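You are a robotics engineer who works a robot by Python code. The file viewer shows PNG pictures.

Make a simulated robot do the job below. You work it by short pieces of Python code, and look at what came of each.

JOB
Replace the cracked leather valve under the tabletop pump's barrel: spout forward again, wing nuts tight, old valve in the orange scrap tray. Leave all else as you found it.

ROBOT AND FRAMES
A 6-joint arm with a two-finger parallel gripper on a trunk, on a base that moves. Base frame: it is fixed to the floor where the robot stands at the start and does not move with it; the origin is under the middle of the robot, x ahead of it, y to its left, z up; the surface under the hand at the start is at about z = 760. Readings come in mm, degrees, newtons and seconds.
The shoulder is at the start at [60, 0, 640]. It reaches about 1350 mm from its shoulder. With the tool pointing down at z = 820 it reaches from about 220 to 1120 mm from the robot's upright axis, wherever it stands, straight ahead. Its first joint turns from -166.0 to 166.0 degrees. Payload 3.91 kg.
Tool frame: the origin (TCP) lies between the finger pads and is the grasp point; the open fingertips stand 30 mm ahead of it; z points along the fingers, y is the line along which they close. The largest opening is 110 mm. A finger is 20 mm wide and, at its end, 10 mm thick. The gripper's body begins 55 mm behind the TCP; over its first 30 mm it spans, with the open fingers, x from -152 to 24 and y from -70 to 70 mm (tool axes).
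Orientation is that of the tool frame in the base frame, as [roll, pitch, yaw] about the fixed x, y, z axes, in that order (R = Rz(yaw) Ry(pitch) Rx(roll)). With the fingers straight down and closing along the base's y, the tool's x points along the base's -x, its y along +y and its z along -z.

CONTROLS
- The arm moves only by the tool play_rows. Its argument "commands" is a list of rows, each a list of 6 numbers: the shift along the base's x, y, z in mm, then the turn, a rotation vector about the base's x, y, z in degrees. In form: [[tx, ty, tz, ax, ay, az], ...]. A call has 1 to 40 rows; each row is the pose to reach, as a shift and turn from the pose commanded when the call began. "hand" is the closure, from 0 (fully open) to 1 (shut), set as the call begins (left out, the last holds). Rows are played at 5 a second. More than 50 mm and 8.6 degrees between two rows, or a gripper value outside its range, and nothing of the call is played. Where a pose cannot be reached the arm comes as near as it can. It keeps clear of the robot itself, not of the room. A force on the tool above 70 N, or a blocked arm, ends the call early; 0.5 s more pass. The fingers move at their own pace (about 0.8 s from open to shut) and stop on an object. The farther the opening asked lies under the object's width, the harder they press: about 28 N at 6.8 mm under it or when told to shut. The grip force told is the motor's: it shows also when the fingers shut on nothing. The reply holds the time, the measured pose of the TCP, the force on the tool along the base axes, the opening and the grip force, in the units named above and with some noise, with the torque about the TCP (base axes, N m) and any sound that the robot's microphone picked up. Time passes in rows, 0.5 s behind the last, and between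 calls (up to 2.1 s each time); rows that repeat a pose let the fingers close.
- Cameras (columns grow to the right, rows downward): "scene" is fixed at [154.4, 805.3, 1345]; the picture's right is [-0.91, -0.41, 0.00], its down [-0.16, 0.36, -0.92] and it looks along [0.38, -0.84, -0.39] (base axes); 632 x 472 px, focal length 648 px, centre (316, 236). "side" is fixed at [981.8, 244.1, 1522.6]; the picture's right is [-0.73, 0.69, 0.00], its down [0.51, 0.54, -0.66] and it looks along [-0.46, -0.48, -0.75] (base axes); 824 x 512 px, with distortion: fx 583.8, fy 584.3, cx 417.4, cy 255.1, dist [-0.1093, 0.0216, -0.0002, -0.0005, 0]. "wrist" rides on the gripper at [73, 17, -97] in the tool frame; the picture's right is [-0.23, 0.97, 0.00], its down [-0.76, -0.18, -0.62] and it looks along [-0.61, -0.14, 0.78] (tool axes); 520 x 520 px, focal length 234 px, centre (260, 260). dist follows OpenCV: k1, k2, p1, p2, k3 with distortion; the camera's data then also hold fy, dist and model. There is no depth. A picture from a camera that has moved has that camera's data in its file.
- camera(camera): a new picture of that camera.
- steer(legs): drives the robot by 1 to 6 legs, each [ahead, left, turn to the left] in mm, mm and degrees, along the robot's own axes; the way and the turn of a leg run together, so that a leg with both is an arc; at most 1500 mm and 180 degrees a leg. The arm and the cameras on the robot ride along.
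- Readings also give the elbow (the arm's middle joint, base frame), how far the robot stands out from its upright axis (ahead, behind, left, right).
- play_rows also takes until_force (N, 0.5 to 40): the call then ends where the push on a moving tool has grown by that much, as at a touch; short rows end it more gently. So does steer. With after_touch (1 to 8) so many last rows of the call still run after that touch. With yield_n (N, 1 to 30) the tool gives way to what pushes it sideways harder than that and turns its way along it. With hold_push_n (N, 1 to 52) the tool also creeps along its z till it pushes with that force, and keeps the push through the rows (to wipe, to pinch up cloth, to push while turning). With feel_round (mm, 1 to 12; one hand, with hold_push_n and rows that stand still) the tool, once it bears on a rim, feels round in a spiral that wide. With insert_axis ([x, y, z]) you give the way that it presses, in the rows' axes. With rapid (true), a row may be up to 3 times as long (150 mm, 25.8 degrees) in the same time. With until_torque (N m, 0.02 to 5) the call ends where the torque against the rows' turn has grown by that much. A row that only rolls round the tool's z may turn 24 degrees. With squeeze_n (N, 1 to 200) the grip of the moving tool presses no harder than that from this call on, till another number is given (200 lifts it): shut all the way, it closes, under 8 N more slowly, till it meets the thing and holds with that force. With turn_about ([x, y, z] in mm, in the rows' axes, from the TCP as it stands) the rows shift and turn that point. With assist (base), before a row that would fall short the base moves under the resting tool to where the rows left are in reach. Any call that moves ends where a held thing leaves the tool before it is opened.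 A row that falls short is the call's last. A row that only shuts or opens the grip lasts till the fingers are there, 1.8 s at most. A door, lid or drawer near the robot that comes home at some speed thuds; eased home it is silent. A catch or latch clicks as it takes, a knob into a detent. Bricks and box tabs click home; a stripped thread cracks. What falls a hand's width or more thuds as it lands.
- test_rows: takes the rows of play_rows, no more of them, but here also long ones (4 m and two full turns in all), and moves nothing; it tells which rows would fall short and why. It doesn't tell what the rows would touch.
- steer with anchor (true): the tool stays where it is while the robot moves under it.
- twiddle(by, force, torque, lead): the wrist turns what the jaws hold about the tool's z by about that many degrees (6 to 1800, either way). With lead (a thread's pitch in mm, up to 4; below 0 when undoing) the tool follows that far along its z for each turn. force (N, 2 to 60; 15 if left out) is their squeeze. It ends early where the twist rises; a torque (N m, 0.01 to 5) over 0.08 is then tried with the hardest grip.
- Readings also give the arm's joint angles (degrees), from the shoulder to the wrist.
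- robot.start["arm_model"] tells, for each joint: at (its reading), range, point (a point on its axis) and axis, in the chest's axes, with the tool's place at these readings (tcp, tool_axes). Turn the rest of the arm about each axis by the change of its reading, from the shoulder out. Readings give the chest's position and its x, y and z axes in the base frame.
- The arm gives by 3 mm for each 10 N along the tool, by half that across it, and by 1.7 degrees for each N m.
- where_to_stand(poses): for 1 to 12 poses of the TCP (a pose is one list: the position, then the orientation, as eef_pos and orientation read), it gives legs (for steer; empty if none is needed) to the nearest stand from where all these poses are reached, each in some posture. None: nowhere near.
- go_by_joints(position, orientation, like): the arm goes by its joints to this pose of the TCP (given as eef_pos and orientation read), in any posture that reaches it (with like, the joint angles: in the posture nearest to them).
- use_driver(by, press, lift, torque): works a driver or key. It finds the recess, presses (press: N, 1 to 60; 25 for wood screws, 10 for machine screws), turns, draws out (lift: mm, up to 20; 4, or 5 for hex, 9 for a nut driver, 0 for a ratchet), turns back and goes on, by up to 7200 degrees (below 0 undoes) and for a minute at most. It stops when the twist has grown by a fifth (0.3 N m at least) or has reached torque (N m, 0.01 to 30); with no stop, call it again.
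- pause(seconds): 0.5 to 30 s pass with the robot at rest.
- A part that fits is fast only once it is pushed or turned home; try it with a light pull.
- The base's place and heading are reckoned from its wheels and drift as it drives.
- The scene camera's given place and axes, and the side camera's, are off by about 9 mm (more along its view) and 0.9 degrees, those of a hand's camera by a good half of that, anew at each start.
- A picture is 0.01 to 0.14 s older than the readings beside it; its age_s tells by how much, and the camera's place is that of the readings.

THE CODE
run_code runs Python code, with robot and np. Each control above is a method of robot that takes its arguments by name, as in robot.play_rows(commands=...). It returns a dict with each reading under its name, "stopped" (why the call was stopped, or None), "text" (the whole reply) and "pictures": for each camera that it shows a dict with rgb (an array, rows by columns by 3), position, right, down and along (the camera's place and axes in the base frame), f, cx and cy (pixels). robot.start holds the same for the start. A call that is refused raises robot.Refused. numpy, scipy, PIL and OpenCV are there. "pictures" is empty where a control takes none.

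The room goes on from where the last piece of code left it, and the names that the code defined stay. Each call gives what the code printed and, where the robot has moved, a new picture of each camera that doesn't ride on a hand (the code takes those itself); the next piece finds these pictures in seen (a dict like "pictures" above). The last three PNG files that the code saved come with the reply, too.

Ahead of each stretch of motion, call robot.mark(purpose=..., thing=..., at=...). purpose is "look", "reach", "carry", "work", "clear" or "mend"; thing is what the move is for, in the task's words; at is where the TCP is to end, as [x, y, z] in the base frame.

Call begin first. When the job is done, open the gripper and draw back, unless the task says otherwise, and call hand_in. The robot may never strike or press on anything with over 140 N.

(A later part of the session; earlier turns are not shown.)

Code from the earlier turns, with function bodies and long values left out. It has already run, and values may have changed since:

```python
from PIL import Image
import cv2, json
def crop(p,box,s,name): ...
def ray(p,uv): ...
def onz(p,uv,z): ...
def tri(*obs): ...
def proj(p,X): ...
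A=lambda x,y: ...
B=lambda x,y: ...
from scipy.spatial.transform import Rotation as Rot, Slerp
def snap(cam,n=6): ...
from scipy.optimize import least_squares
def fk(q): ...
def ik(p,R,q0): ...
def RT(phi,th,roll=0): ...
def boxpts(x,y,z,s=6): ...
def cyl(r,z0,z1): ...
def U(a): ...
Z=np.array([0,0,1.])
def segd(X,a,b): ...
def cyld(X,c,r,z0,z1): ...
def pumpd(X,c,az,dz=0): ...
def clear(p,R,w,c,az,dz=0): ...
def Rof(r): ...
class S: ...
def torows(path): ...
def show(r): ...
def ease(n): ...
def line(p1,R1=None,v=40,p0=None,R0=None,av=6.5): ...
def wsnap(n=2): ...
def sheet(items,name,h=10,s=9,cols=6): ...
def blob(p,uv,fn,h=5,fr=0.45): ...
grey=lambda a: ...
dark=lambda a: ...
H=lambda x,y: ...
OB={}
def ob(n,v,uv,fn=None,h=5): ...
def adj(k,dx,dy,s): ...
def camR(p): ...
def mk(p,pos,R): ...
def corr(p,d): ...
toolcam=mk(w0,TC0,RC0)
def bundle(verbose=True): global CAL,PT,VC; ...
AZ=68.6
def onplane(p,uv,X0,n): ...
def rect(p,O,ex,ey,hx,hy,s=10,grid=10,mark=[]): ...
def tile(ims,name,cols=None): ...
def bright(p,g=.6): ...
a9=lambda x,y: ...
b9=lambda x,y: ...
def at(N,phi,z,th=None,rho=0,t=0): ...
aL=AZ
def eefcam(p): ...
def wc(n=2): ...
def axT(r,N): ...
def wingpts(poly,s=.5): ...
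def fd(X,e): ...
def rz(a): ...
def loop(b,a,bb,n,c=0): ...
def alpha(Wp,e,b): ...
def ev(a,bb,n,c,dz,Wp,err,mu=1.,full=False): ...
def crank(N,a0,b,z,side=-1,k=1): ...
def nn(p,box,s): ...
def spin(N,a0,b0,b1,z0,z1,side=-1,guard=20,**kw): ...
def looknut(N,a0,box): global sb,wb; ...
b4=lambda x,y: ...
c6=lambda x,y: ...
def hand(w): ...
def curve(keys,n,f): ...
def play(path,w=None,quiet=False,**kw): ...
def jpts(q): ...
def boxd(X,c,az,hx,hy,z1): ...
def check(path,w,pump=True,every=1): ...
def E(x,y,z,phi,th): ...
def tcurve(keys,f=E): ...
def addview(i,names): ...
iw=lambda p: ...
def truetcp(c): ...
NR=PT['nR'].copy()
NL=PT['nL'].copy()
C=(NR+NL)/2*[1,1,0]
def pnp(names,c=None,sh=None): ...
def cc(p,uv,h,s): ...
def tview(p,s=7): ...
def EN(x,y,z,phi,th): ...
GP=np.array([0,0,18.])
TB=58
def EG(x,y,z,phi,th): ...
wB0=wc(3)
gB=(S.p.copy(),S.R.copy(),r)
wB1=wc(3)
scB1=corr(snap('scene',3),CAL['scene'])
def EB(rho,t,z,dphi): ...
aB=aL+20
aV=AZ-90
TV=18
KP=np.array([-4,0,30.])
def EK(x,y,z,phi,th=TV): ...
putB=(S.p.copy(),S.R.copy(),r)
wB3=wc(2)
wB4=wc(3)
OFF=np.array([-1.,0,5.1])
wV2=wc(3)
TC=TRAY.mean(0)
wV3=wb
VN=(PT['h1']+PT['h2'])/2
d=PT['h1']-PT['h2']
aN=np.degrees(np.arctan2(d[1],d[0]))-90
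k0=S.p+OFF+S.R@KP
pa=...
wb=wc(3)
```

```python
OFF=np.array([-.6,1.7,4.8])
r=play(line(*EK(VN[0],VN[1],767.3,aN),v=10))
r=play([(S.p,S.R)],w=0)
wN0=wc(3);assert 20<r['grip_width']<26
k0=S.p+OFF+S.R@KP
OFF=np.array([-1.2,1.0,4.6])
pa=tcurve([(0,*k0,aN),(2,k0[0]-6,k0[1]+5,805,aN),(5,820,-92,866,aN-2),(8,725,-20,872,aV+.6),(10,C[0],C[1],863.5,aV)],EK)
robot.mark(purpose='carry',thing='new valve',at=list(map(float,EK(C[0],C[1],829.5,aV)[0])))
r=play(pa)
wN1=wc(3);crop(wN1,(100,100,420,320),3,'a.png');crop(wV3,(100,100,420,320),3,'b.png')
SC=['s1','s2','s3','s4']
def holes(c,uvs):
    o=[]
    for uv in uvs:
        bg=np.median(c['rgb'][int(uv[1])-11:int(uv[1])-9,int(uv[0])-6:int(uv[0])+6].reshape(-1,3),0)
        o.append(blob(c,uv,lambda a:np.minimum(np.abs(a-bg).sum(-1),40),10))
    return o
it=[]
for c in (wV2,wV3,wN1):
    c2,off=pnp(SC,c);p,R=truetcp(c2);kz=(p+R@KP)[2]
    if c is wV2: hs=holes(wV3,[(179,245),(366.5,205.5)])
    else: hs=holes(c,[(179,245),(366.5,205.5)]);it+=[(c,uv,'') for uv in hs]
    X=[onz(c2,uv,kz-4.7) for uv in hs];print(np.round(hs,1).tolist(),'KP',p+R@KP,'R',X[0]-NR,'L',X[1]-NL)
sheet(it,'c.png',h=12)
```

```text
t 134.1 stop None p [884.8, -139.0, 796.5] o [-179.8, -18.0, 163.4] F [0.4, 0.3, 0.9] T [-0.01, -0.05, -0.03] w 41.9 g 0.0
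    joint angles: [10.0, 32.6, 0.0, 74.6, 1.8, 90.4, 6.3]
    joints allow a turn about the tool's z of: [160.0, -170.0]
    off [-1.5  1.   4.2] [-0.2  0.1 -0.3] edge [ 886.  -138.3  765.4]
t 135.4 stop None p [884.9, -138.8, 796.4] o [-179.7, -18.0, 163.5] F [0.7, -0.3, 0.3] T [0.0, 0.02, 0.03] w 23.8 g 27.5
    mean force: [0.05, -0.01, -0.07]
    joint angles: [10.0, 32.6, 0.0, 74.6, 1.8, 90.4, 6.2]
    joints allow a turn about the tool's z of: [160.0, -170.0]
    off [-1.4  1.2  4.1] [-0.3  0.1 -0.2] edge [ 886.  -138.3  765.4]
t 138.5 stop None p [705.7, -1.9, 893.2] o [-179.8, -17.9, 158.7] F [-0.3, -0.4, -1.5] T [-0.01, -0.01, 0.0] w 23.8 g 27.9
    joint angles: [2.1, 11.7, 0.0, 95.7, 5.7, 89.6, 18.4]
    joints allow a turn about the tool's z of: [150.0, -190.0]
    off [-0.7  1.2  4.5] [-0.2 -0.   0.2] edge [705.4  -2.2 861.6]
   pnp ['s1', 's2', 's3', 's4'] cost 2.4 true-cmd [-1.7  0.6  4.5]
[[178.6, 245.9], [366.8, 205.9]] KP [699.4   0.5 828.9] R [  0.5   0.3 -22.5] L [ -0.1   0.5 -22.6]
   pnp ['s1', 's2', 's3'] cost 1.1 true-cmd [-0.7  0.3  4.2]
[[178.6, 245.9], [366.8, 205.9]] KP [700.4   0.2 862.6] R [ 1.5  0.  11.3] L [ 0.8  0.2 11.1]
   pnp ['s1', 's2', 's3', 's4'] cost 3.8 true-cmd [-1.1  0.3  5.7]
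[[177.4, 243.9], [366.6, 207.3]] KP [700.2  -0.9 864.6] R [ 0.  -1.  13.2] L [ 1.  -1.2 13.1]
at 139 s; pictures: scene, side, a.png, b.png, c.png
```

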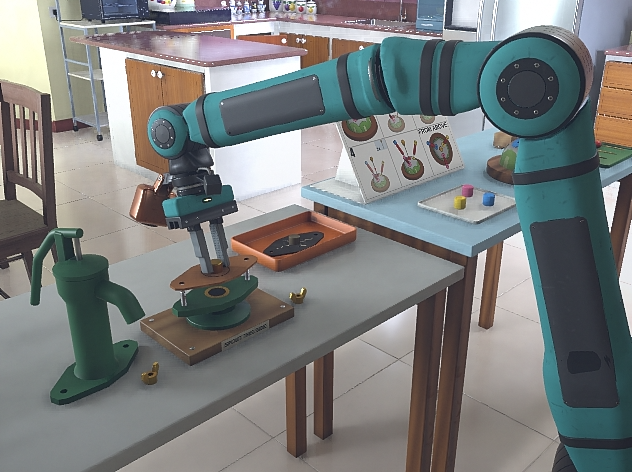

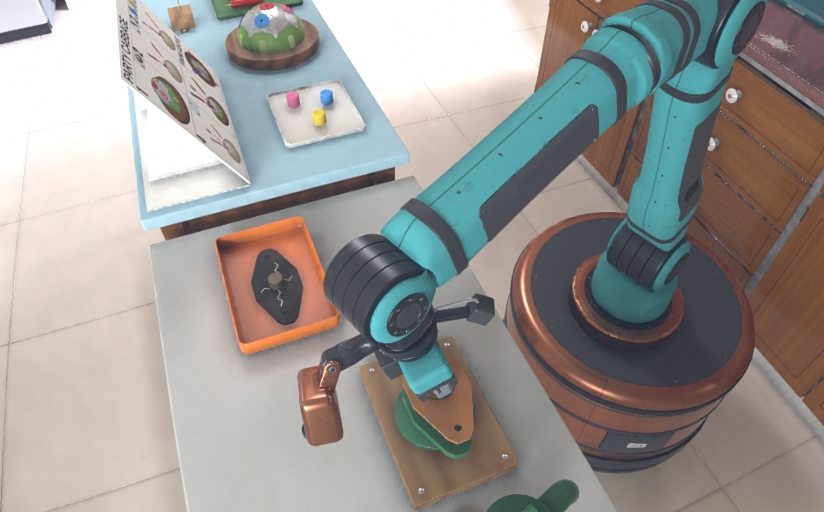

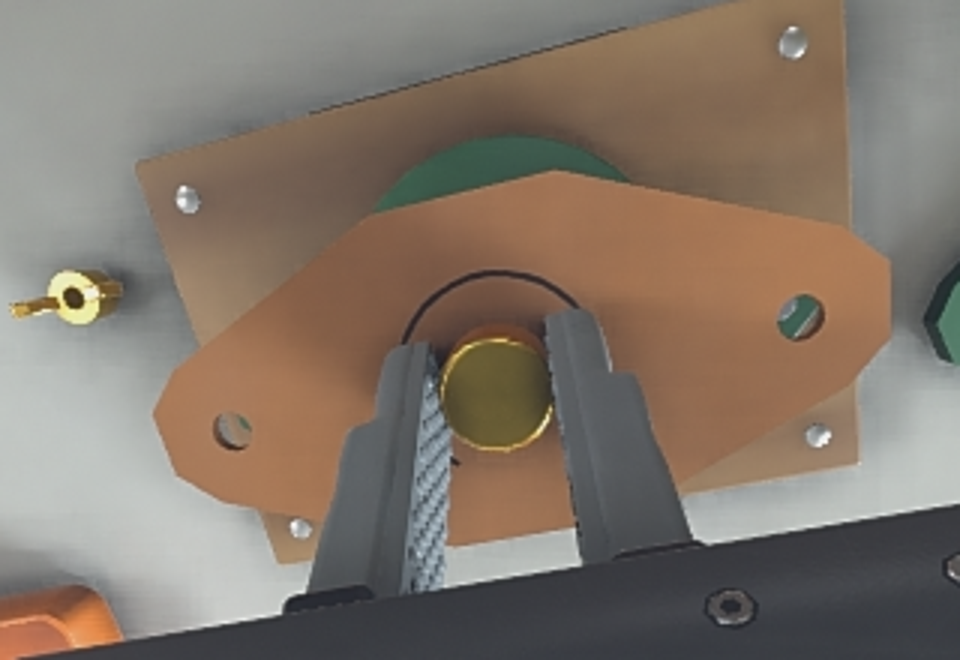

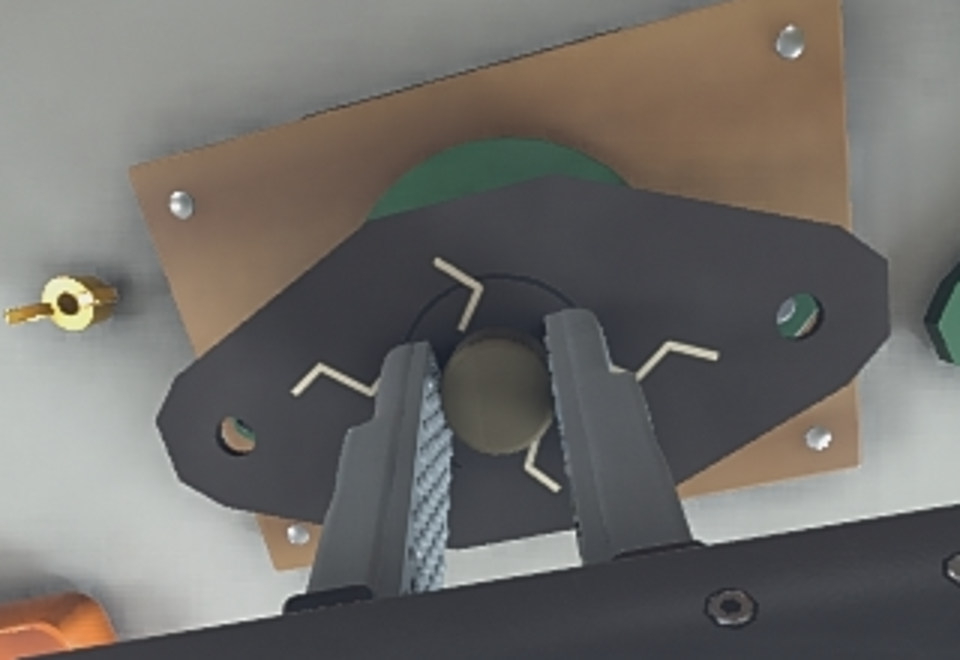

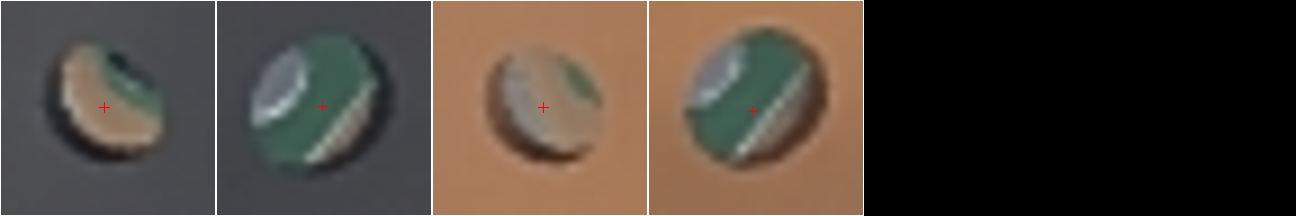

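```python
HS=[(177.5,243.6),(367.2,205.75)]
def verr(c):
    c2,off=pnp(SC,c);p,R=truetcp(c2);kz=(p+R@KP)[2]
    X=[onz(c2,uv,kz-3.7) for uv in HS];d=X[1]-X[0]
    e=((X[0]+X[1])/2-C-[.1,.3,0])*[1,1,0];ya=np.degrees(np.arctan2(d[1],d[0]))-AZ
    print('R',X[0]-NR,'L',X[1]-NL,'err',e,'yaw',round(ya,2),'span',np.linalg.norm(d));return e,ya,X[0][2]
e,ya,zt=verr(wN1)
def nudge(e,ya,dz,P0):
    R=rz(-ya)@S.R;return S.p+S.R@P0-R@P0-e+dz*Z,R
r=play(line(*nudge(e,ya,851.5-zt,KP),v=4))
wN2=wc(3);e,ya,zt=verr(wN2)
sheet([(wN2,uv,'') for uv in HS],'c.png',h=14,s=14,cols=2)
```

```text
pnp ['s1', 's2', 's3', 's4'] cost 3.8 true-cmd [-1.1  0.3  5.7]
R [-0.1 -0.2 14.2] L [-0.  -0.7 14.1] err [-0.2 -0.8  0. ] yaw -0.13 span 130.64511664677175
t 139.5 stop None p [705.8, -1.1, 883.9] o [-179.8, -18.1, 158.7] F [-0.5, 0.2, -1.0] T [-0.02, 0.02, -0.03] w 23.8 g 28.3
    joint angles: [2.0, 11.9, 0.0, 96.5, 5.8, 88.6, 18.4]
    joints allow a turn about the tool's z of: [150.0, -190.0]
    off [-0.8  1.3  4.6] [-0.1  0.2  0. ] edge [705.6  -1.5 852.3]
   pnp ['s1', 's2', 's3', 's4'] cost 0.8 true-cmd [-1.4  0.5  5.2]
R [-0.2  0.8  4.4] L [-0.2  0.3  4.2] err [-0.3  0.2  0. ] yaw -0.1 span 130.64075332946328
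at 140 s; pictures: scene, side, c.png
```

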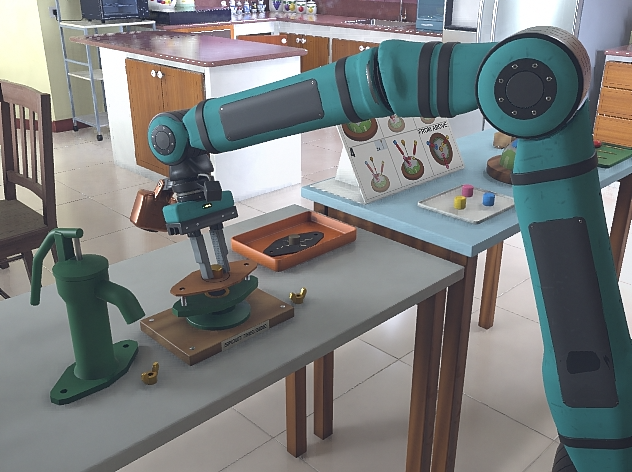

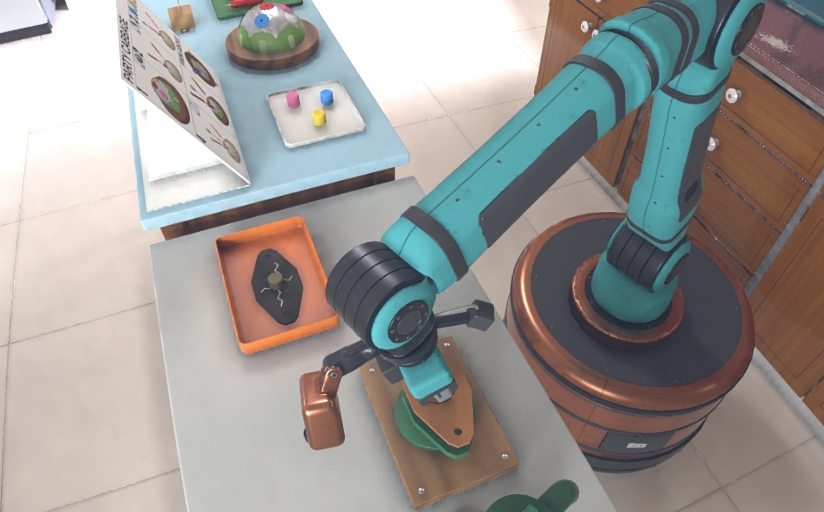

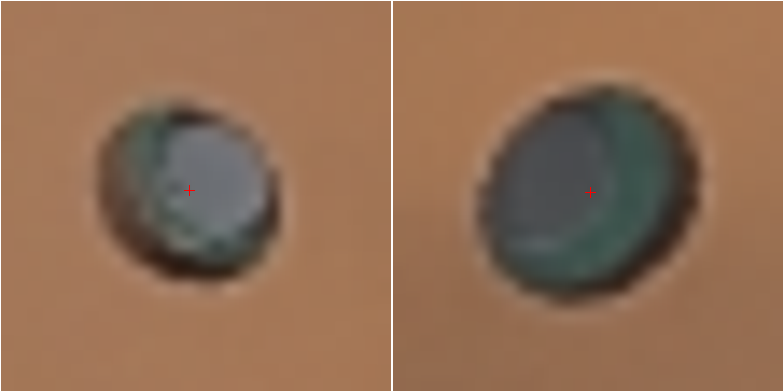

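```python
p1=S.p-e*.8-8*Z
r=play(line(p1,v=2)+line(p1-16*Z,p0=p1,v=4)+line(p1-21*Z,p0=p1-16*Z,v=1.7),until_force=5)
wN3=wc(3);e,ya,zt=verr(wN3);crop(wN3,(100,100,420,320),3,'a.png')
crop(bright(snap('scene',3)),(150,220,290,340),7,'b.png')
```

```text
t 142.7 stop stopped in row 12: the force on the tool changed by as much as was asked; the commanded pose now lies on the row's line, as far along as the tool got p [706.2, -2.9, 858.8] o [-179.9, -18.0, 158.6] F [-1.0, 0.6, 2.6] T [-0.27, 0.14, -0.05] w 23.8 g 27.8
    joint angles: [2.0, 12.5, 0.0, 98.4, 5.8, 86.0, 18.0]
    joints allow a turn about the tool's z of: [150.0, -190.0]
    stopped in row 12: the force on the tool changed by as much as was asked; the commanded pose now lies on the row's line, as far along as the tool got
    off [-0.6 -0.3  4.6] [-0.1  0.  -0.1] edge [705.8  -1.6 827.2]
   pnp ['s1', 's2', 's3', 's4'] cost 0.8 true-cmd [-1.4 -0.2  4.1]
R [  0.    0.  -21.8] L [  0.1  -0.5 -22. ] err [-0.  -0.5  0. ] yaw -0.13 span 130.6203477210436
at 143 s; pictures: scene, side, a.png, b.png
```

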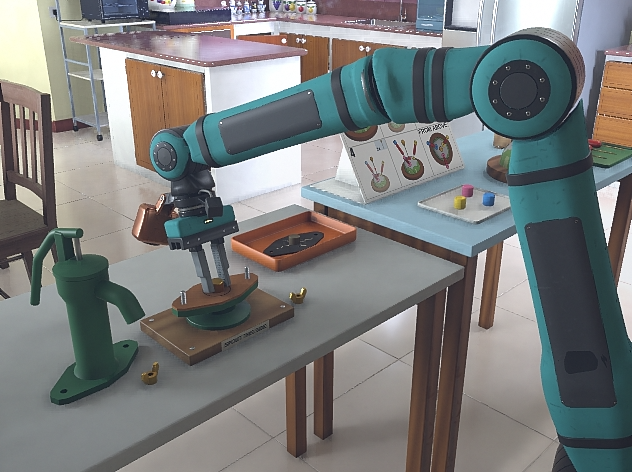

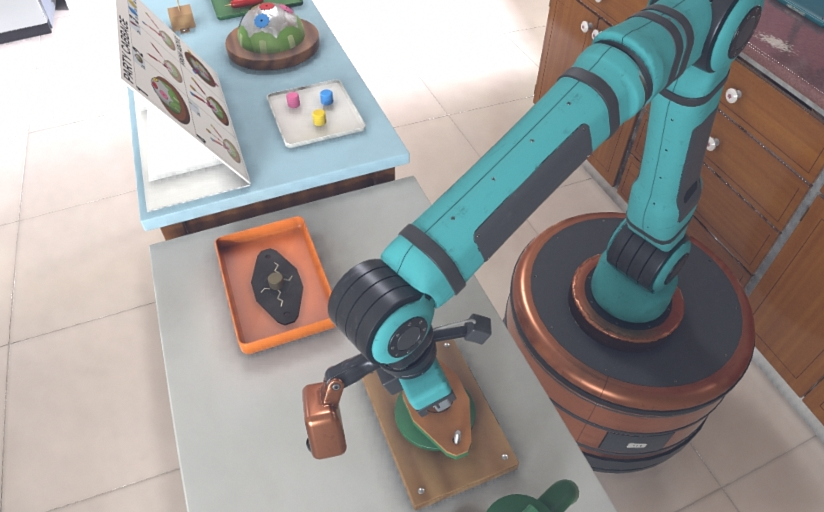

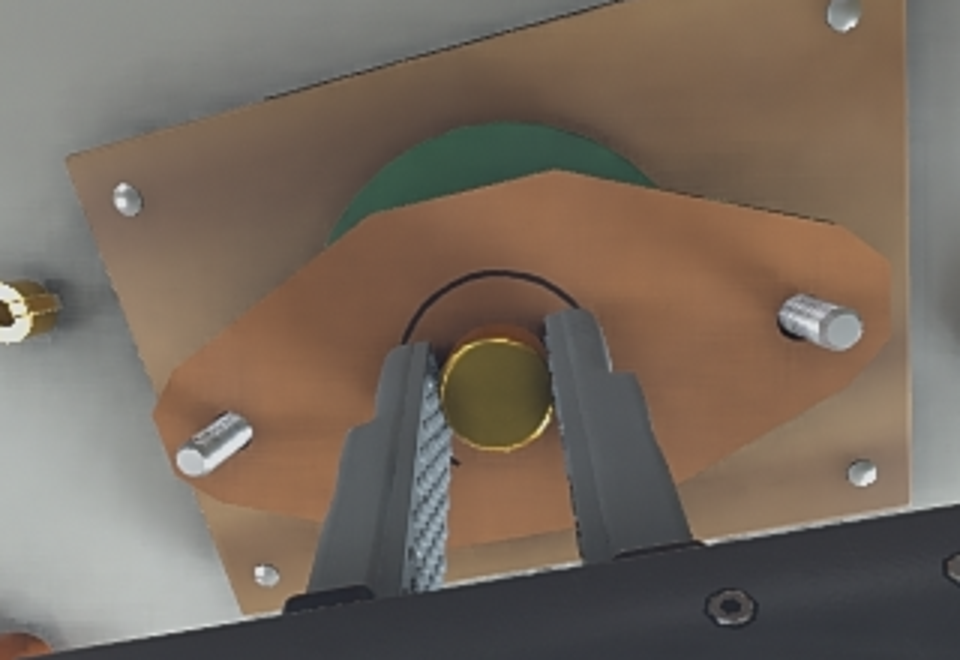

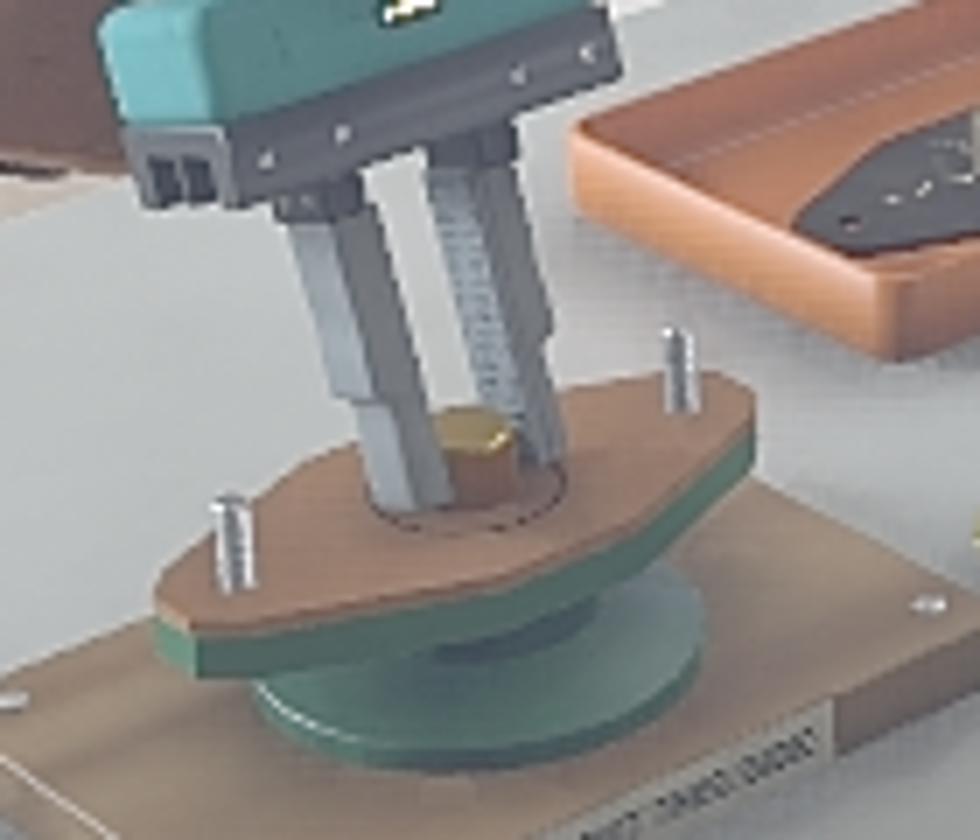

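```python
OFF=np.array([-1.2,0.8,4.8])
k0=S.p+OFF+S.R@KP
kB=np.array(putB[2]['eef_pos'])+putB[1]@KP
b1=kB+74*U(aB)
pa=tcurve([(0,*k0,aV,TV),(2,k0[0]-2,k0[1]+3,875,aV+4,TV),(5,680,40,950,aB-86,16),(9,655,168,985,aB-55,15),(13,703,288,935,aB-25,25),(18,b1[0],b1[1],kB[2]+4,aB-1,TB-7),(21,*kB,aB,TB)],EK)
check(pa,76)
```

```text
0 [ 2. 12. 97.  6. 88. 17.] [(15, 'fing', 'flange'), (70, 'fing', 'board'), (90, 'fing', 'table')]
1 [ 1. 12. 95.  5. 91. 15.] [(38, 'fing', 'flange'), (93, 'fing', 'board'), (106, 'body', 'barrel')]
2 [ 0. 11. 93.  4. 93. 12.] [(65, 'fing', 'flange'), (101, 'body', 'barrel'), (118, 'fing', 'barrel')]
3 [-2. 10. 92.  2. 95.  7.] [(93, 'fing', 'flange'), (100, 'body', 'barrel'), (105, 'cop', 'barrel')]
4 [-4.  9. 91.  0. 97.  1.] [(84, 'cop', 'barrel'), (98, 'cop', 'handle'), (104, 'body', 'handle')]
5 [-6.  8. 90. -1. 98. -4.] [(63, 'cop', 'handle'), (70, 'cop', 'barrel'), (100, 'fing', 'spout')]
6 [-10.   7.  90.  -2.  98.  -8.] [(34, 'cop', 'handle'), (76, 'cop', 'barrel'), (92, 'fing', 'spout')]
7 [-14.   7.  89.  -3.  99. -12.] [(39, 'cop', 'handle'), (84, 'cop', 'barrel'), (90, 'body', 'handle')]
8 [-17.   8.  88.  -4.  99. -16.] [(39, 'cop', 'handle'), (84, 'body', 'handle'), (87, 'cop', 'barrel')]
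9 [-21.   9.  87.  -6.  99. -21.] [(54, 'cop', 'handle'), (63, 'fing', 'spout'), (66, 'fing', 'barrel')]
10 [-24.  12.  84.  -8. 100. -25.] [(44, 'fing', 'spout'), (45, 'fing', 'barrel'), (56, 'fing', 'handle')]
11 [-27.  16.  82. -11. 101. -30.] [(42, 'fing', 'barrel'), (45, 'fing', 'spout'), (62, 'fing', 'handle')]
12 [-29.  19.  80. -14. 102. -35.] [(38, 'fing', 'barrel'), (48, 'fing', 'spout'), (68, 'body', 'handle')]
13 [-29.  21.  79. -19. 102. -41.] [(29, 'fing', 'barrel'), (47, 'fing', 'spout'), (71, 'body', 'barrel')]
14 [-30.  24.  78. -25. 103. -46.] [(25, 'fing', 'barrel'), (55, 'fing', 'spout'), (70, 'body', 'barrel')]
15 [-31.  26.  77. -32. 103. -51.] [(31, 'fing', 'barrel'), (63, 'fing', 'spout'), (76, 'body', 'barrel')]
16 [-31.  28.  78. -38. 103. -54.] [(40, 'fing', 'barrel'), (61, 'fing', 'spout'), (78, 'cop', 'table')]
17 [-31.  29.  78. -42. 103. -55.] [(41, 'fing', 'barrel'), (58, 'cop', 'table'), (58, 'fing', 'spout')]
18 [-31.  29.  80. -44. 103. -55.] [(29, 'fing', 'barrel'), (47, 'cop', 'table'), (47, 'fing', 'spout')]
19 [-30.  28.  83. -47. 102. -55.] [(13, 'fing', 'barrel'), (31, 'fing', 'spout'), (38, 'cop', 'table')]
20 [-28.  27.  85. -49. 101. -55.] [(9, 'fing', 'barrel'), (13, 'body', 'barrel'), (16, 'fing', 'spout')]
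max step 44.56457879517306 8.458700858563569 every row is in reach
at 143 s; pictures: scene, side
```

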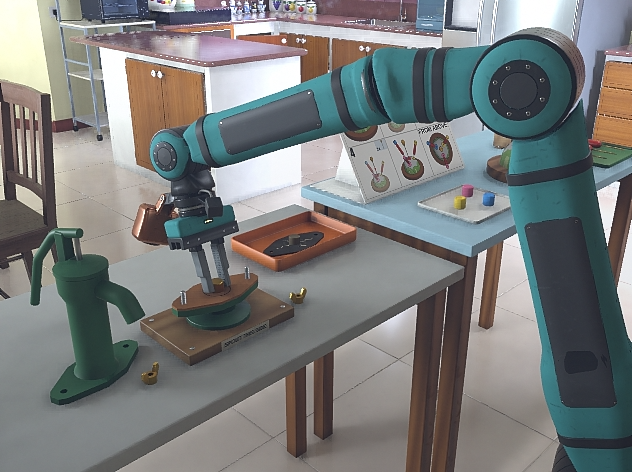

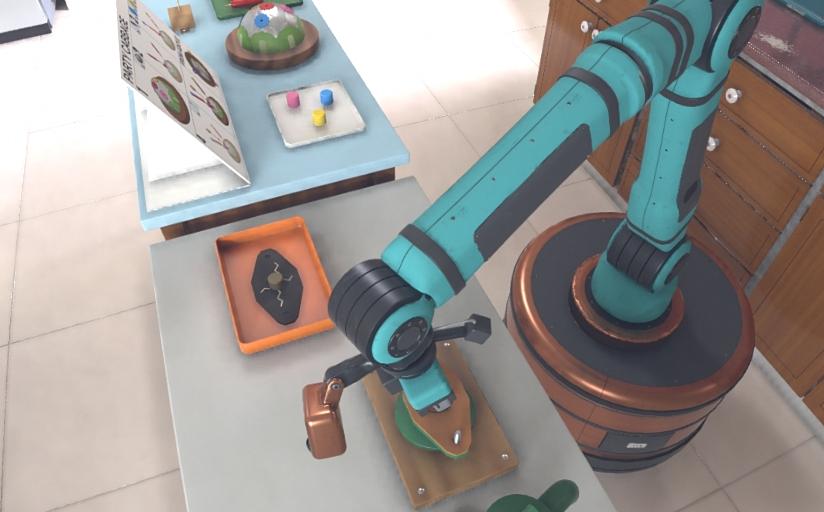

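```python
robot.mark(purpose='clear',thing='new valve',at=list(map(float,pa[1][0])))
r=play([(S.p,S.R)],w=76)
robot.mark(purpose='reach',thing="pump's barrel",at=list(map(float,pa[-1][0])))
r=play(pa)
wB5=wc(3)
def green(p):
    a=p['rgb'].astype(np.float32);return cv2.GaussianBlur(np.clip(((a[...,1]-a[...,0])/(a.sum(-1)+20)-.03)/.08,0,1),(0,0),1.2)
def diffim(a,b):
    ga,gb=[cv2.cvtColor(x['rgb'],cv2.COLOR_RGB2GRAY) for x in (a,b)];return Image.fromarray(np.dstack([ga,gb,gb]))
tc=corr(toolcam,CAL['wrist'])
RBt=RT(0,TB).T
def b2t(t,rho,z): return GP+RBt@np.array([rho,t,z-936.5])
FE={'handle end':((130,272),b2t(-110,0,918)),'handle bend':((48,213),b2t(-88,0,990)),'spout end':((438,212),b2t(88,5,945)),'spout top':((450,140),b2t(80,-8,975)),'rod foot':((221,124),b2t(0,2,1016)),'post':((140,176),b2t(-34,10,1011))}
def shifts(a,b):
    ga,gb=green(a),green(b);o={}
    for k,(uv,X) in FE.items():
        x,y=uv;h=16
        T=ga[y-h:y+h,x-h:x+h];f=lambda d:(cv2.getRectSubPix(gb,(2*h,2*h),(x-.5+d[0],y-.5+d[1]))-T).ravel()
        m=cv2.matchTemplate(gb[y-h-12:y+h+12,x-h-12:x+h+12],T,cv2.TM_SQDIFF);j,i=np.unravel_index(m.argmin(),m.shape)
        d=np.array([i-12.,j-12.])
        for it in range(6):
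            J=np.c_[f(d+[.3,0])-f(d-[.3,0]),f(d+[0,.3])-f(d-[0,.3])]/.6;d=d-np.linalg.lstsq(J,f(d),rcond=None)[0]
        o[k]=d
    return o
def bdelta(a,b,tilt=.3):
    o=shifts(a,b)
    def f(x):
        Rr=RBt@Rot.from_rotvec(x[3:],degrees=True).as_matrix()@RBt.T
        return np.r_[np.concatenate([(proj(tc,GP+Rr@(X-GP)+RBt@x[:3])-proj(tc,X)-o[k])/.4 for k,(uv,X) in FE.items() if k!='post']),x[3:5]/tilt]
    s=least_squares(f,np.zeros(6),loss='soft_l1');print({k:v.round(1).tolist() for k,v in o.items()});print('   barrel in hand moved rho,t,z',s.x[:3].round(2).tolist(),'rot',s.x[3:].round(2).tolist(),'cost %.1f'%s.cost);return s.x
print({k:(proj(tc,X)-uv).round().tolist() for k,(uv,X) in FE.items()})
bdelta(wB0,wB1);bdelta(wB0,wB3);bdelta(wB0,wB4);x=bdelta(wB0,wB5)
diffim(wB0,wB5).crop((0,0,520,320)).resize((1040,640)).save('a.png')
```

```text
t 143.4 stop None p [706.6, -2.1, 857.2] o [-179.9, -18.2, 158.6] F [-0.1, -1.1, 1.1] T [-0.01, -0.03, -0.01] w 76.0 g 0.0
    mean force: [0.3, -0.44, 1.04]
    joint angles: [2.0, 12.5, 0.0, 98.5, 5.9, 86.0, 18.1]
    joints allow a turn about the tool's z of: [150.0, -190.0]
    off [-0.2  0.5  3. ] [-0.   0.2 -0.1] edge [705.8  -1.8 827.4]
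t 148.9 stop None p [791.7, 214.6, 878.1] o [179.9, -58.0, -91.5] F [-0.4, -0.1, 1.1] T [0.01, -0.02, 0.0] w 76.0 g 0.0
    joint angles: [-27.9, 26.1, 0.0, 85.7, -48.8, 100.8, -55.3]
    joints allow a turn about the tool's z of: [220.0, -110.0]
    off [-0.8 -0.4  3.1] [ 0.   0.1 -0.2] edge [790.8 195.7 855.4]
{'handle end': [-3.0, -1.0], 'handle bend': [7.0, 8.0], 'spout end': [-8.0, -11.0], 'spout top': [-17.0, -0.0], 'rod foot': [-1.0, 0.0], 'post': [-13.0, 7.0]}
{'handle end': [0.9, 0.3], 'handle bend': [-0.9, 0.2], 'spout end': [0.6, 0.2], 'spout top': [-0.0, 0.2], 'rod foot': [0.1, 1.1], 'post': [-0.0, 0.8]}
   barrel in hand moved rho,t,z [0.19, 0.0, 0.05] rot [0.02, 0.11, -0.0] cost 4.1
{'handle end': [1.0, 0.1], 'handle bend': [0.5, -0.4], 'spout end': [-10.4, 5.6], 'spout top': [-0.0, 0.1], 'rod foot': [-1.7, 0.1], 'post': [-0.1, 0.2]}
   barrel in hand moved rho,t,z [0.15, -0.19, -0.13] rot [0.24, -0.3, -0.29] cost 38.6
{'handle end': [1.4, -0.1], 'handle bend': [1.6, -0.5], 'spout end': [-8.6, 4.1], 'spout top': [-2.5, 0.8], 'rod foot': [-2.5, 0.8], 'post': [0.6, 0.9]}
   barrel in hand moved rho,t,z [-0.28, -0.65, -0.86] rot [0.27, -0.47, -0.29] cost 26.1
{'handle end': [-1.0, 0.7], 'handle bend': [-3.3, 0.4], 'spout end': [-7.5, 4.4], 'spout top': [1.1, -1.7], 'rod foot': [-3.8, -2.0], 'post': [-3.9, -0.4]}
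   barrel in hand moved rho,t,z [0.68, -0.43, 1.21] rot [0.21, -0.19, -0.03] cost 32.2
at 149 s; pictures: scene, side, a.png
```

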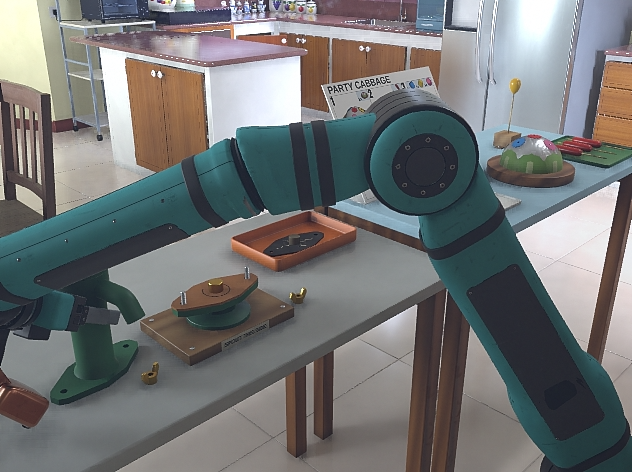

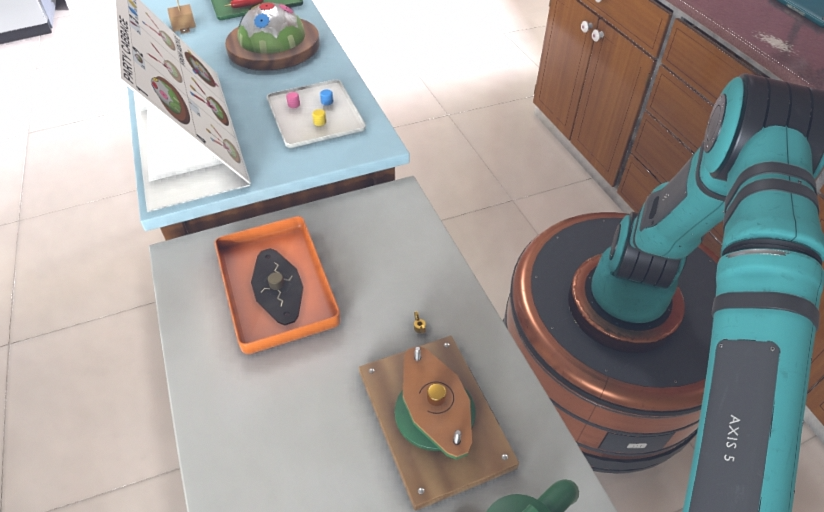

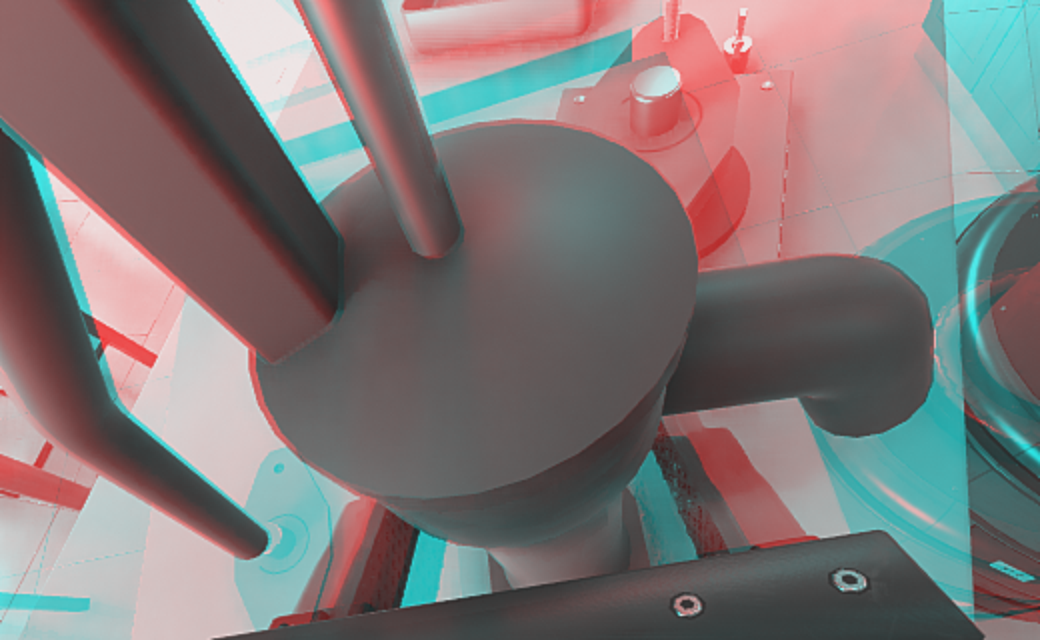

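```python
p1=S.p-0.4*U(aB+90)+0.6*U(aB)+1.0*Z
r=play([(p1,S.R)]*2,w=0)
assert 52<r['grip_width']<58
OFF=np.array([-.9,.2,2.8])
g=(S.p+OFF+S.R@GP-C)@np.c_[U(aL),U(aL+90),Z]
pa=tcurve([(0,*g,20),(2,g[0],g[1],892,20),(5,205,-11,947,19.5),(7,165,-8,975,16),(11,45,0,981,4),(14,0,0,972,0)],EB)
assert 'every row' in robot.test_rows(commands=torows(pa))['text']
robot.mark(purpose='carry',thing="pump's barrel",at=list(map(float,EB(0,0,936.5,0)[0])))
r=play(pa)
wB6=wc(3);sc=corr(snap('scene',5),CAL['scene']);sd=corr(snap('side',5),CAL['side'])
FE.pop('spout end');bdelta(wB1,wB6)
diffim(wB1,wB6).crop((0,0,520,320)).resize((1040,640)).save('c.png')
crop(bright(sc),(160,235,270,325),10,'a.png');crop(bright(sd),(390,320,500,470),7,'b.png')
print(gB[2]['eef_pos'],gB[2]['orientation'])
```

```text
t 150.4 stop None p [791.9, 214.9, 878.6] o [179.9, -58.0, -91.5] F [-2.5, -2.1, -3.5] T [0.12, -0.1, -0.01] w 55.8 g 28.6
    joint angles: [-27.9, 26.1, 0.0, 85.6, -48.8, 100.9, -55.3]
    joints allow a turn about the tool's z of: [220.0, -110.0]
    off [-1.  -0.7  2.6] [ 0.   0.1 -0.2] edge [791.2 196.3 856.4]
t 153.9 stop None p [705.9, 15.0, 981.9] o [-179.8, -57.6, -111.6] F [0.4, -0.1, -16.3] T [0.21, -0.12, -0.01] w 55.8 g 27.3
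    joint angles: [-13.9, 13.8, 0.0, 92.2, -46.6, 108.6, -55.5]
    joints allow a turn about the tool's z of: [200.0, -90.0]
    off [-0.7  1.1  3.2] [ 0.3 -0.2 -0. ] edge [698.3  -4.7 957.2]
{'handle end': [-1.0, 0.8], 'handle bend': [-1.8, 0.1], 'spout top': [1.6, -1.0], 'rod foot': [-0.7, -1.3], 'post': [-1.9, -0.8]}
   barrel in hand moved rho,t,z [0.57, 0.1, 0.85] rot [0.01, -0.07, 0.08] cost 0.6
[705.2, 13.9, 945.6] [-179.8, -58.0, -111.3]
at 154 s; pictures: scene, side, c.png, a.png, b.png
```

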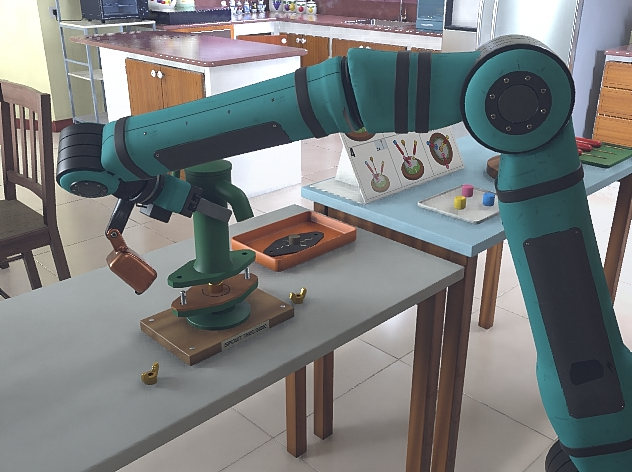

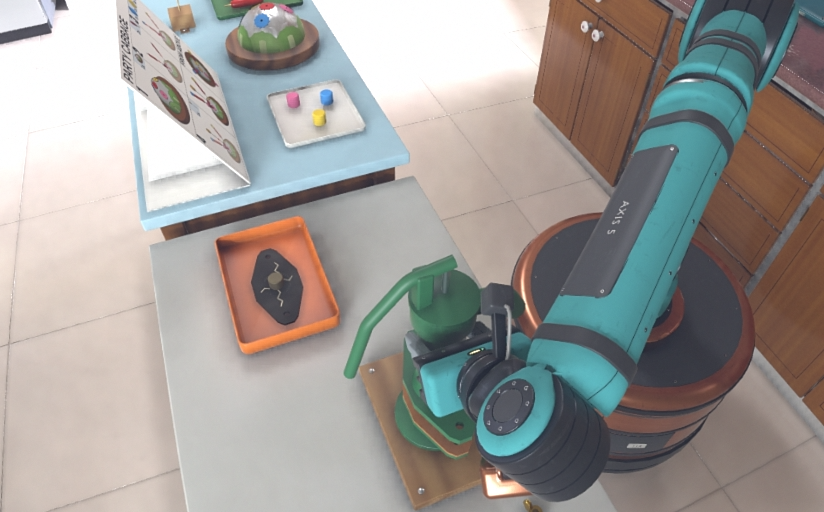

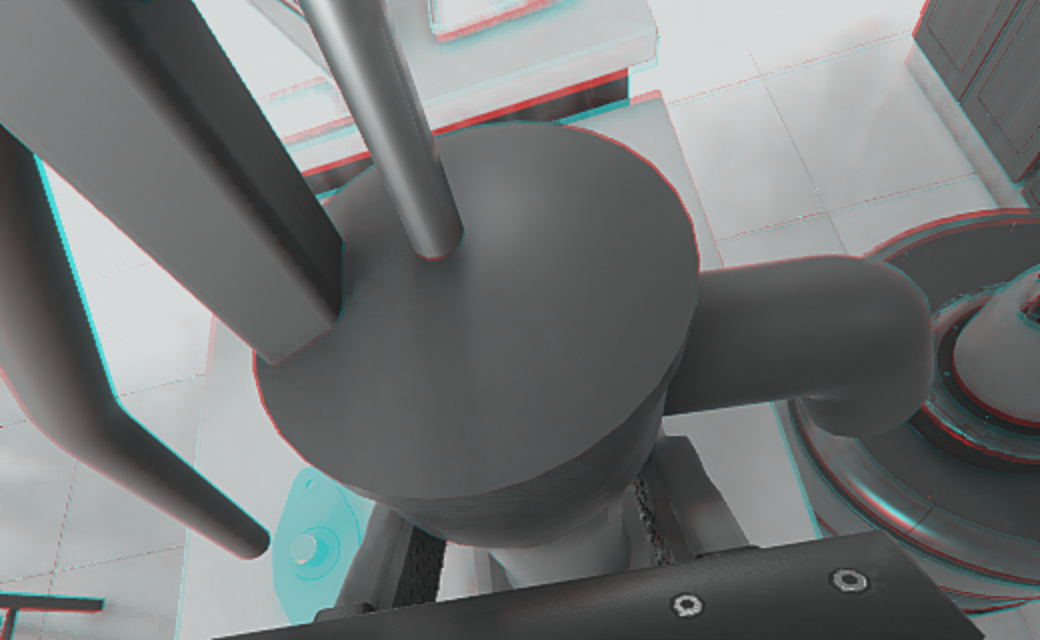

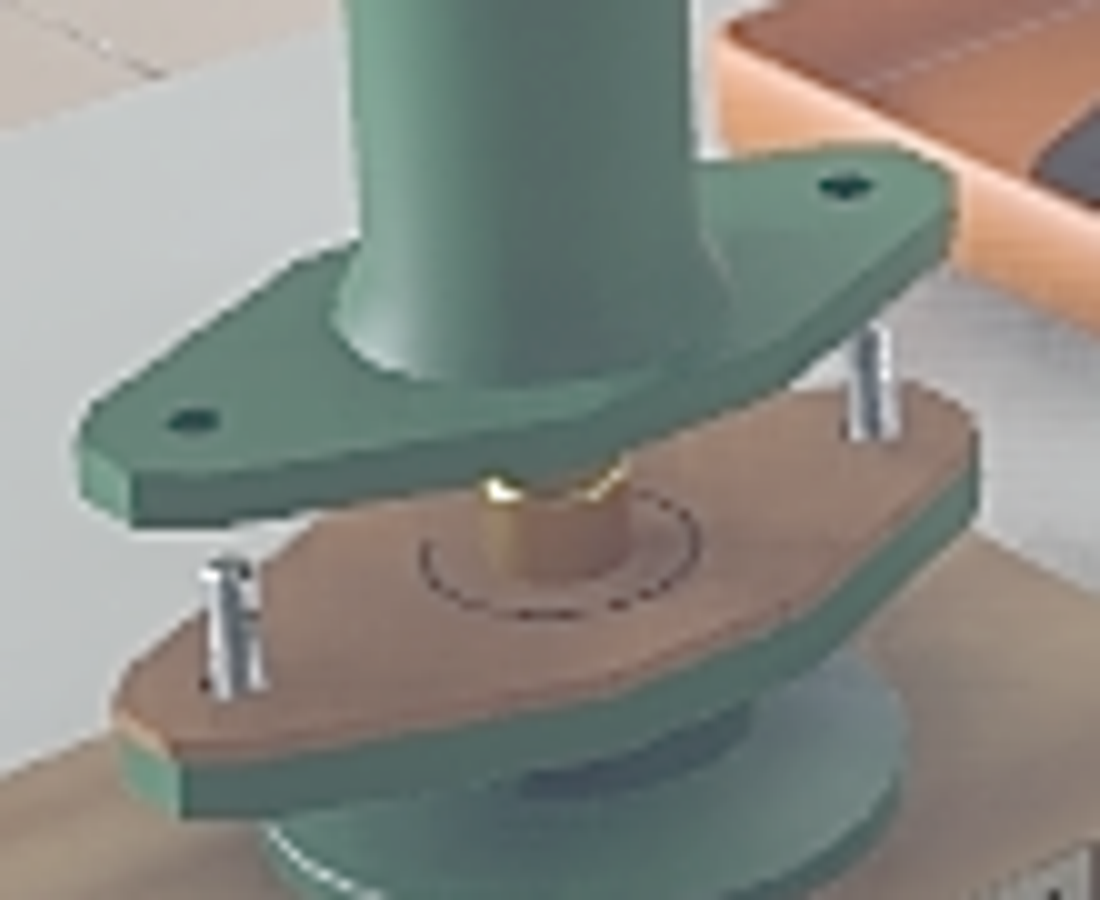

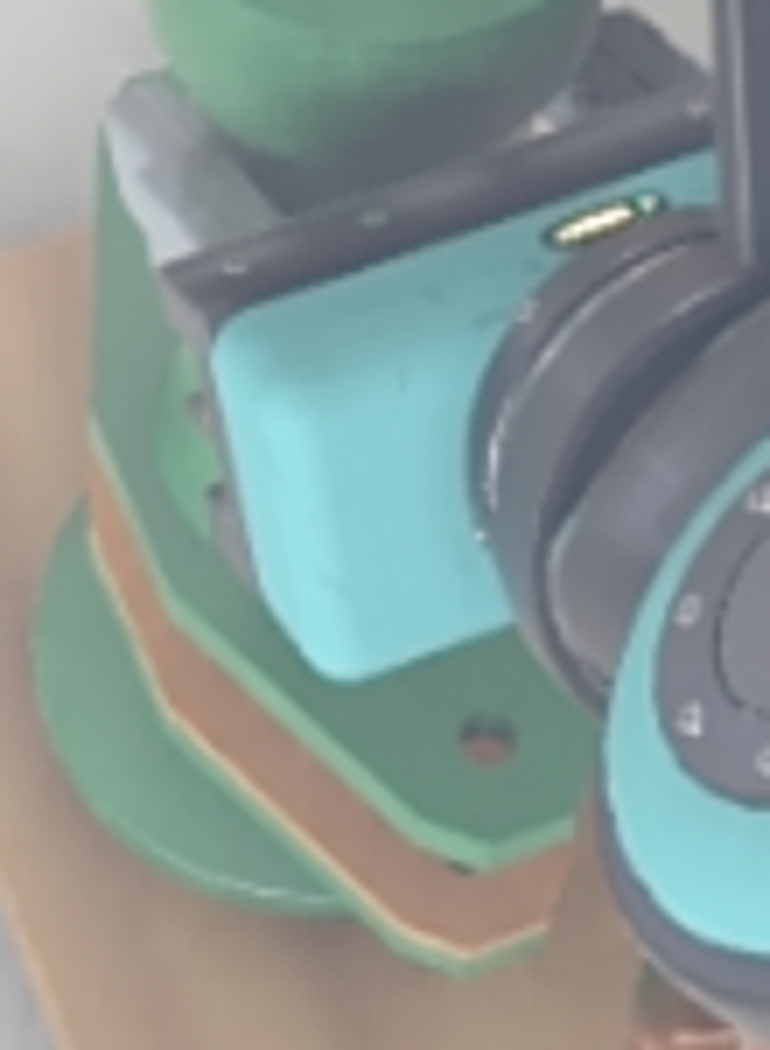

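```python
gdark=lambda a:-a[...,1]
Bm=np.c_[U(aL),U(aL+90),Z]
def berr(sc,sd,zg):
    uL=blob(sc,proj(sc,np.r_[NL[:2],zg])-[1,0],gdark,4);uR=blob(sc,proj(sc,np.r_[NR[:2],zg])-[1,0],gdark,4);vL=blob(sd,proj(sd,np.r_[NL[:2],zg]),lambda a:(a[...,0]-a[...,1]),6,.35)
    XL,e=tri((sc,uL),(sd,vL));S0,e0=tri((sc,OB['nL','sc']),(sd,OB['nL','sd']))
    XR=onz(sc,uR,XL[2]);XL2=onz(sc,uL,XL[2]);R0_=onz(sc,OB['nR','sc'],S0[2]);L0_=onz(sc,OB['nL','sc'],S0[2])
    print(np.round([uL,uR,vL],1).tolist());print('L hole-stud',(XL-S0)@Bm,e,e0,'scene only L',(XL2-L0_)@Bm,'R',(XR-R0_)@Bm)
    sheet([(bright(sc),uL,''),(bright(sc),uR,''),(bright(sd),vL,''),(bright(sc),OB['nL','sc'],''),(bright(scB1),OB['nR','sc'],'')],'a.png');return (XL-S0)@Bm
e=berr(sc,sd,871)
uL=blob(scB1,(150+209/7,220+380/7),gdark,4);uR=blob(scB1,(150+664/7,220+214/7),gdark,4)
for z in (876,877,878): print(z,(onz(scB1,uL,z)-onz(sc,OB['nL','sc'],846.8))@Bm,(onz(scB1,uR,z)-onz(sc,OB['nR','sc'],846.8))@Bm)
print((tri((sc,(179.3,277.)),(sd,(390+488/7,320+739/7)))[0]-NL)@Bm)
```

```text
[[179.5, 277.1], [244.6, 253.8], [459.5, 426.5]]
L hole-stud [ 2.9 -1.3 24.9] [0.6, 0.6] [0.5, 0.5] scene only L [ 1.6 -1.7 24.9] R [ 2.1 -0.7 24.9]
876 [ 0.1 -1.7 29.2] [-0.6 -2.9 29.2]
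877 [ 1.2  0.  30.2] [ 0.7 -1.1 30.2]
878 [ 2.2  1.7 31.2] [ 2.1  0.6 31.2]
[ 3.3 -1.2 26.1]
at 154 s; pictures: a.png
```

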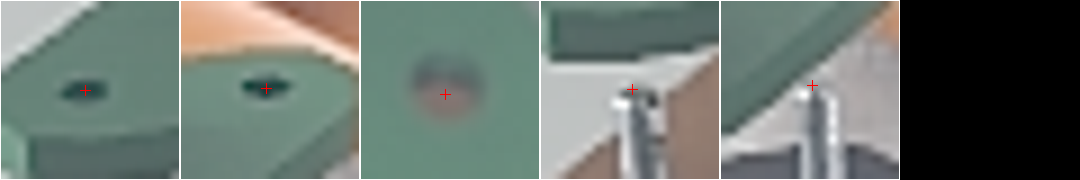

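```python
FP=GP+RBt@np.array([0,0,-111.])
R1=RT(aL,TB+.3);p1=S.p+S.R@FP-R1@FP-2.6*U(aL)+.8*U(aL+90)-11.5*Z
r=play(line(p1,R1,v=4))
sc=corr(snap('scene',5),CAL['scene']);sd=corr(snap('side',5),CAL['side'])
def berr(sc,sd,zg):
    uL=blob(sc,proj(sc,np.r_[NL[:2],zg])-[.5,0],gdark,4);uR=blob(sc,proj(sc,np.r_[NR[:2],zg])-[.5,0],gdark,4);vL=blob(sd,proj(sd,np.r_[NL[:2],zg]),lambda a:np.minimum((a[...,0]-a[...,1])/a.sum(-1),-.04),6,.5)
    XL,e=tri((sc,uL),(sd,vL))
    print(np.round([uL,uR,vL],1).tolist());print('L hole-stud',(XL-NL)@Bm,e,'side only',(onz(sd,vL,zg)-NL)@Bm,'scene only L',(onz(sc,uL,zg)-NL)@Bm,'R',(onz(sc,uR,zg)-NR)@Bm)
    sheet([(bright(sc),uL,''),(bright(sc),uR,''),(bright(sd),vL,'')],'a.png')
zg=834.5+r['eef_pos'][2]-945.6+.8;print(zg);berr(sc,sd,zg)
crop(bright(sc),(160,235,270,325),10,'b.png')
```

```text
t 154.8 stop None p [703.4, 12.7, 972.2] o [-179.7, -57.9, -111.8] F [-0.3, 0.4, -16.3] T [0.24, -0.16, 0.0] w 55.8 g 28.2
    joint angles: [-13.9, 14.0, 0.0, 93.5, -46.6, 107.8, -54.5]
    joints allow a turn about the tool's z of: [200.0, -90.0]
    off [-1.7  0.4  5. ] [ 0.3 -0.3 -0.1] edge [696.8  -6.3 945.7]
861.9
[[181.9, 283.7], [246.1, 259.4], [459.0, 428.8]]
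L hole-stud [ 1.  -0.2 13.1] [0.6, 0.6] side only [ 2.4 -0.9 15.1] scene only L [ 2.3  2.9 15.1] R [ 2.5  3.1 15.2]
at 155 s; pictures: scene, side, a.png, b.png
```

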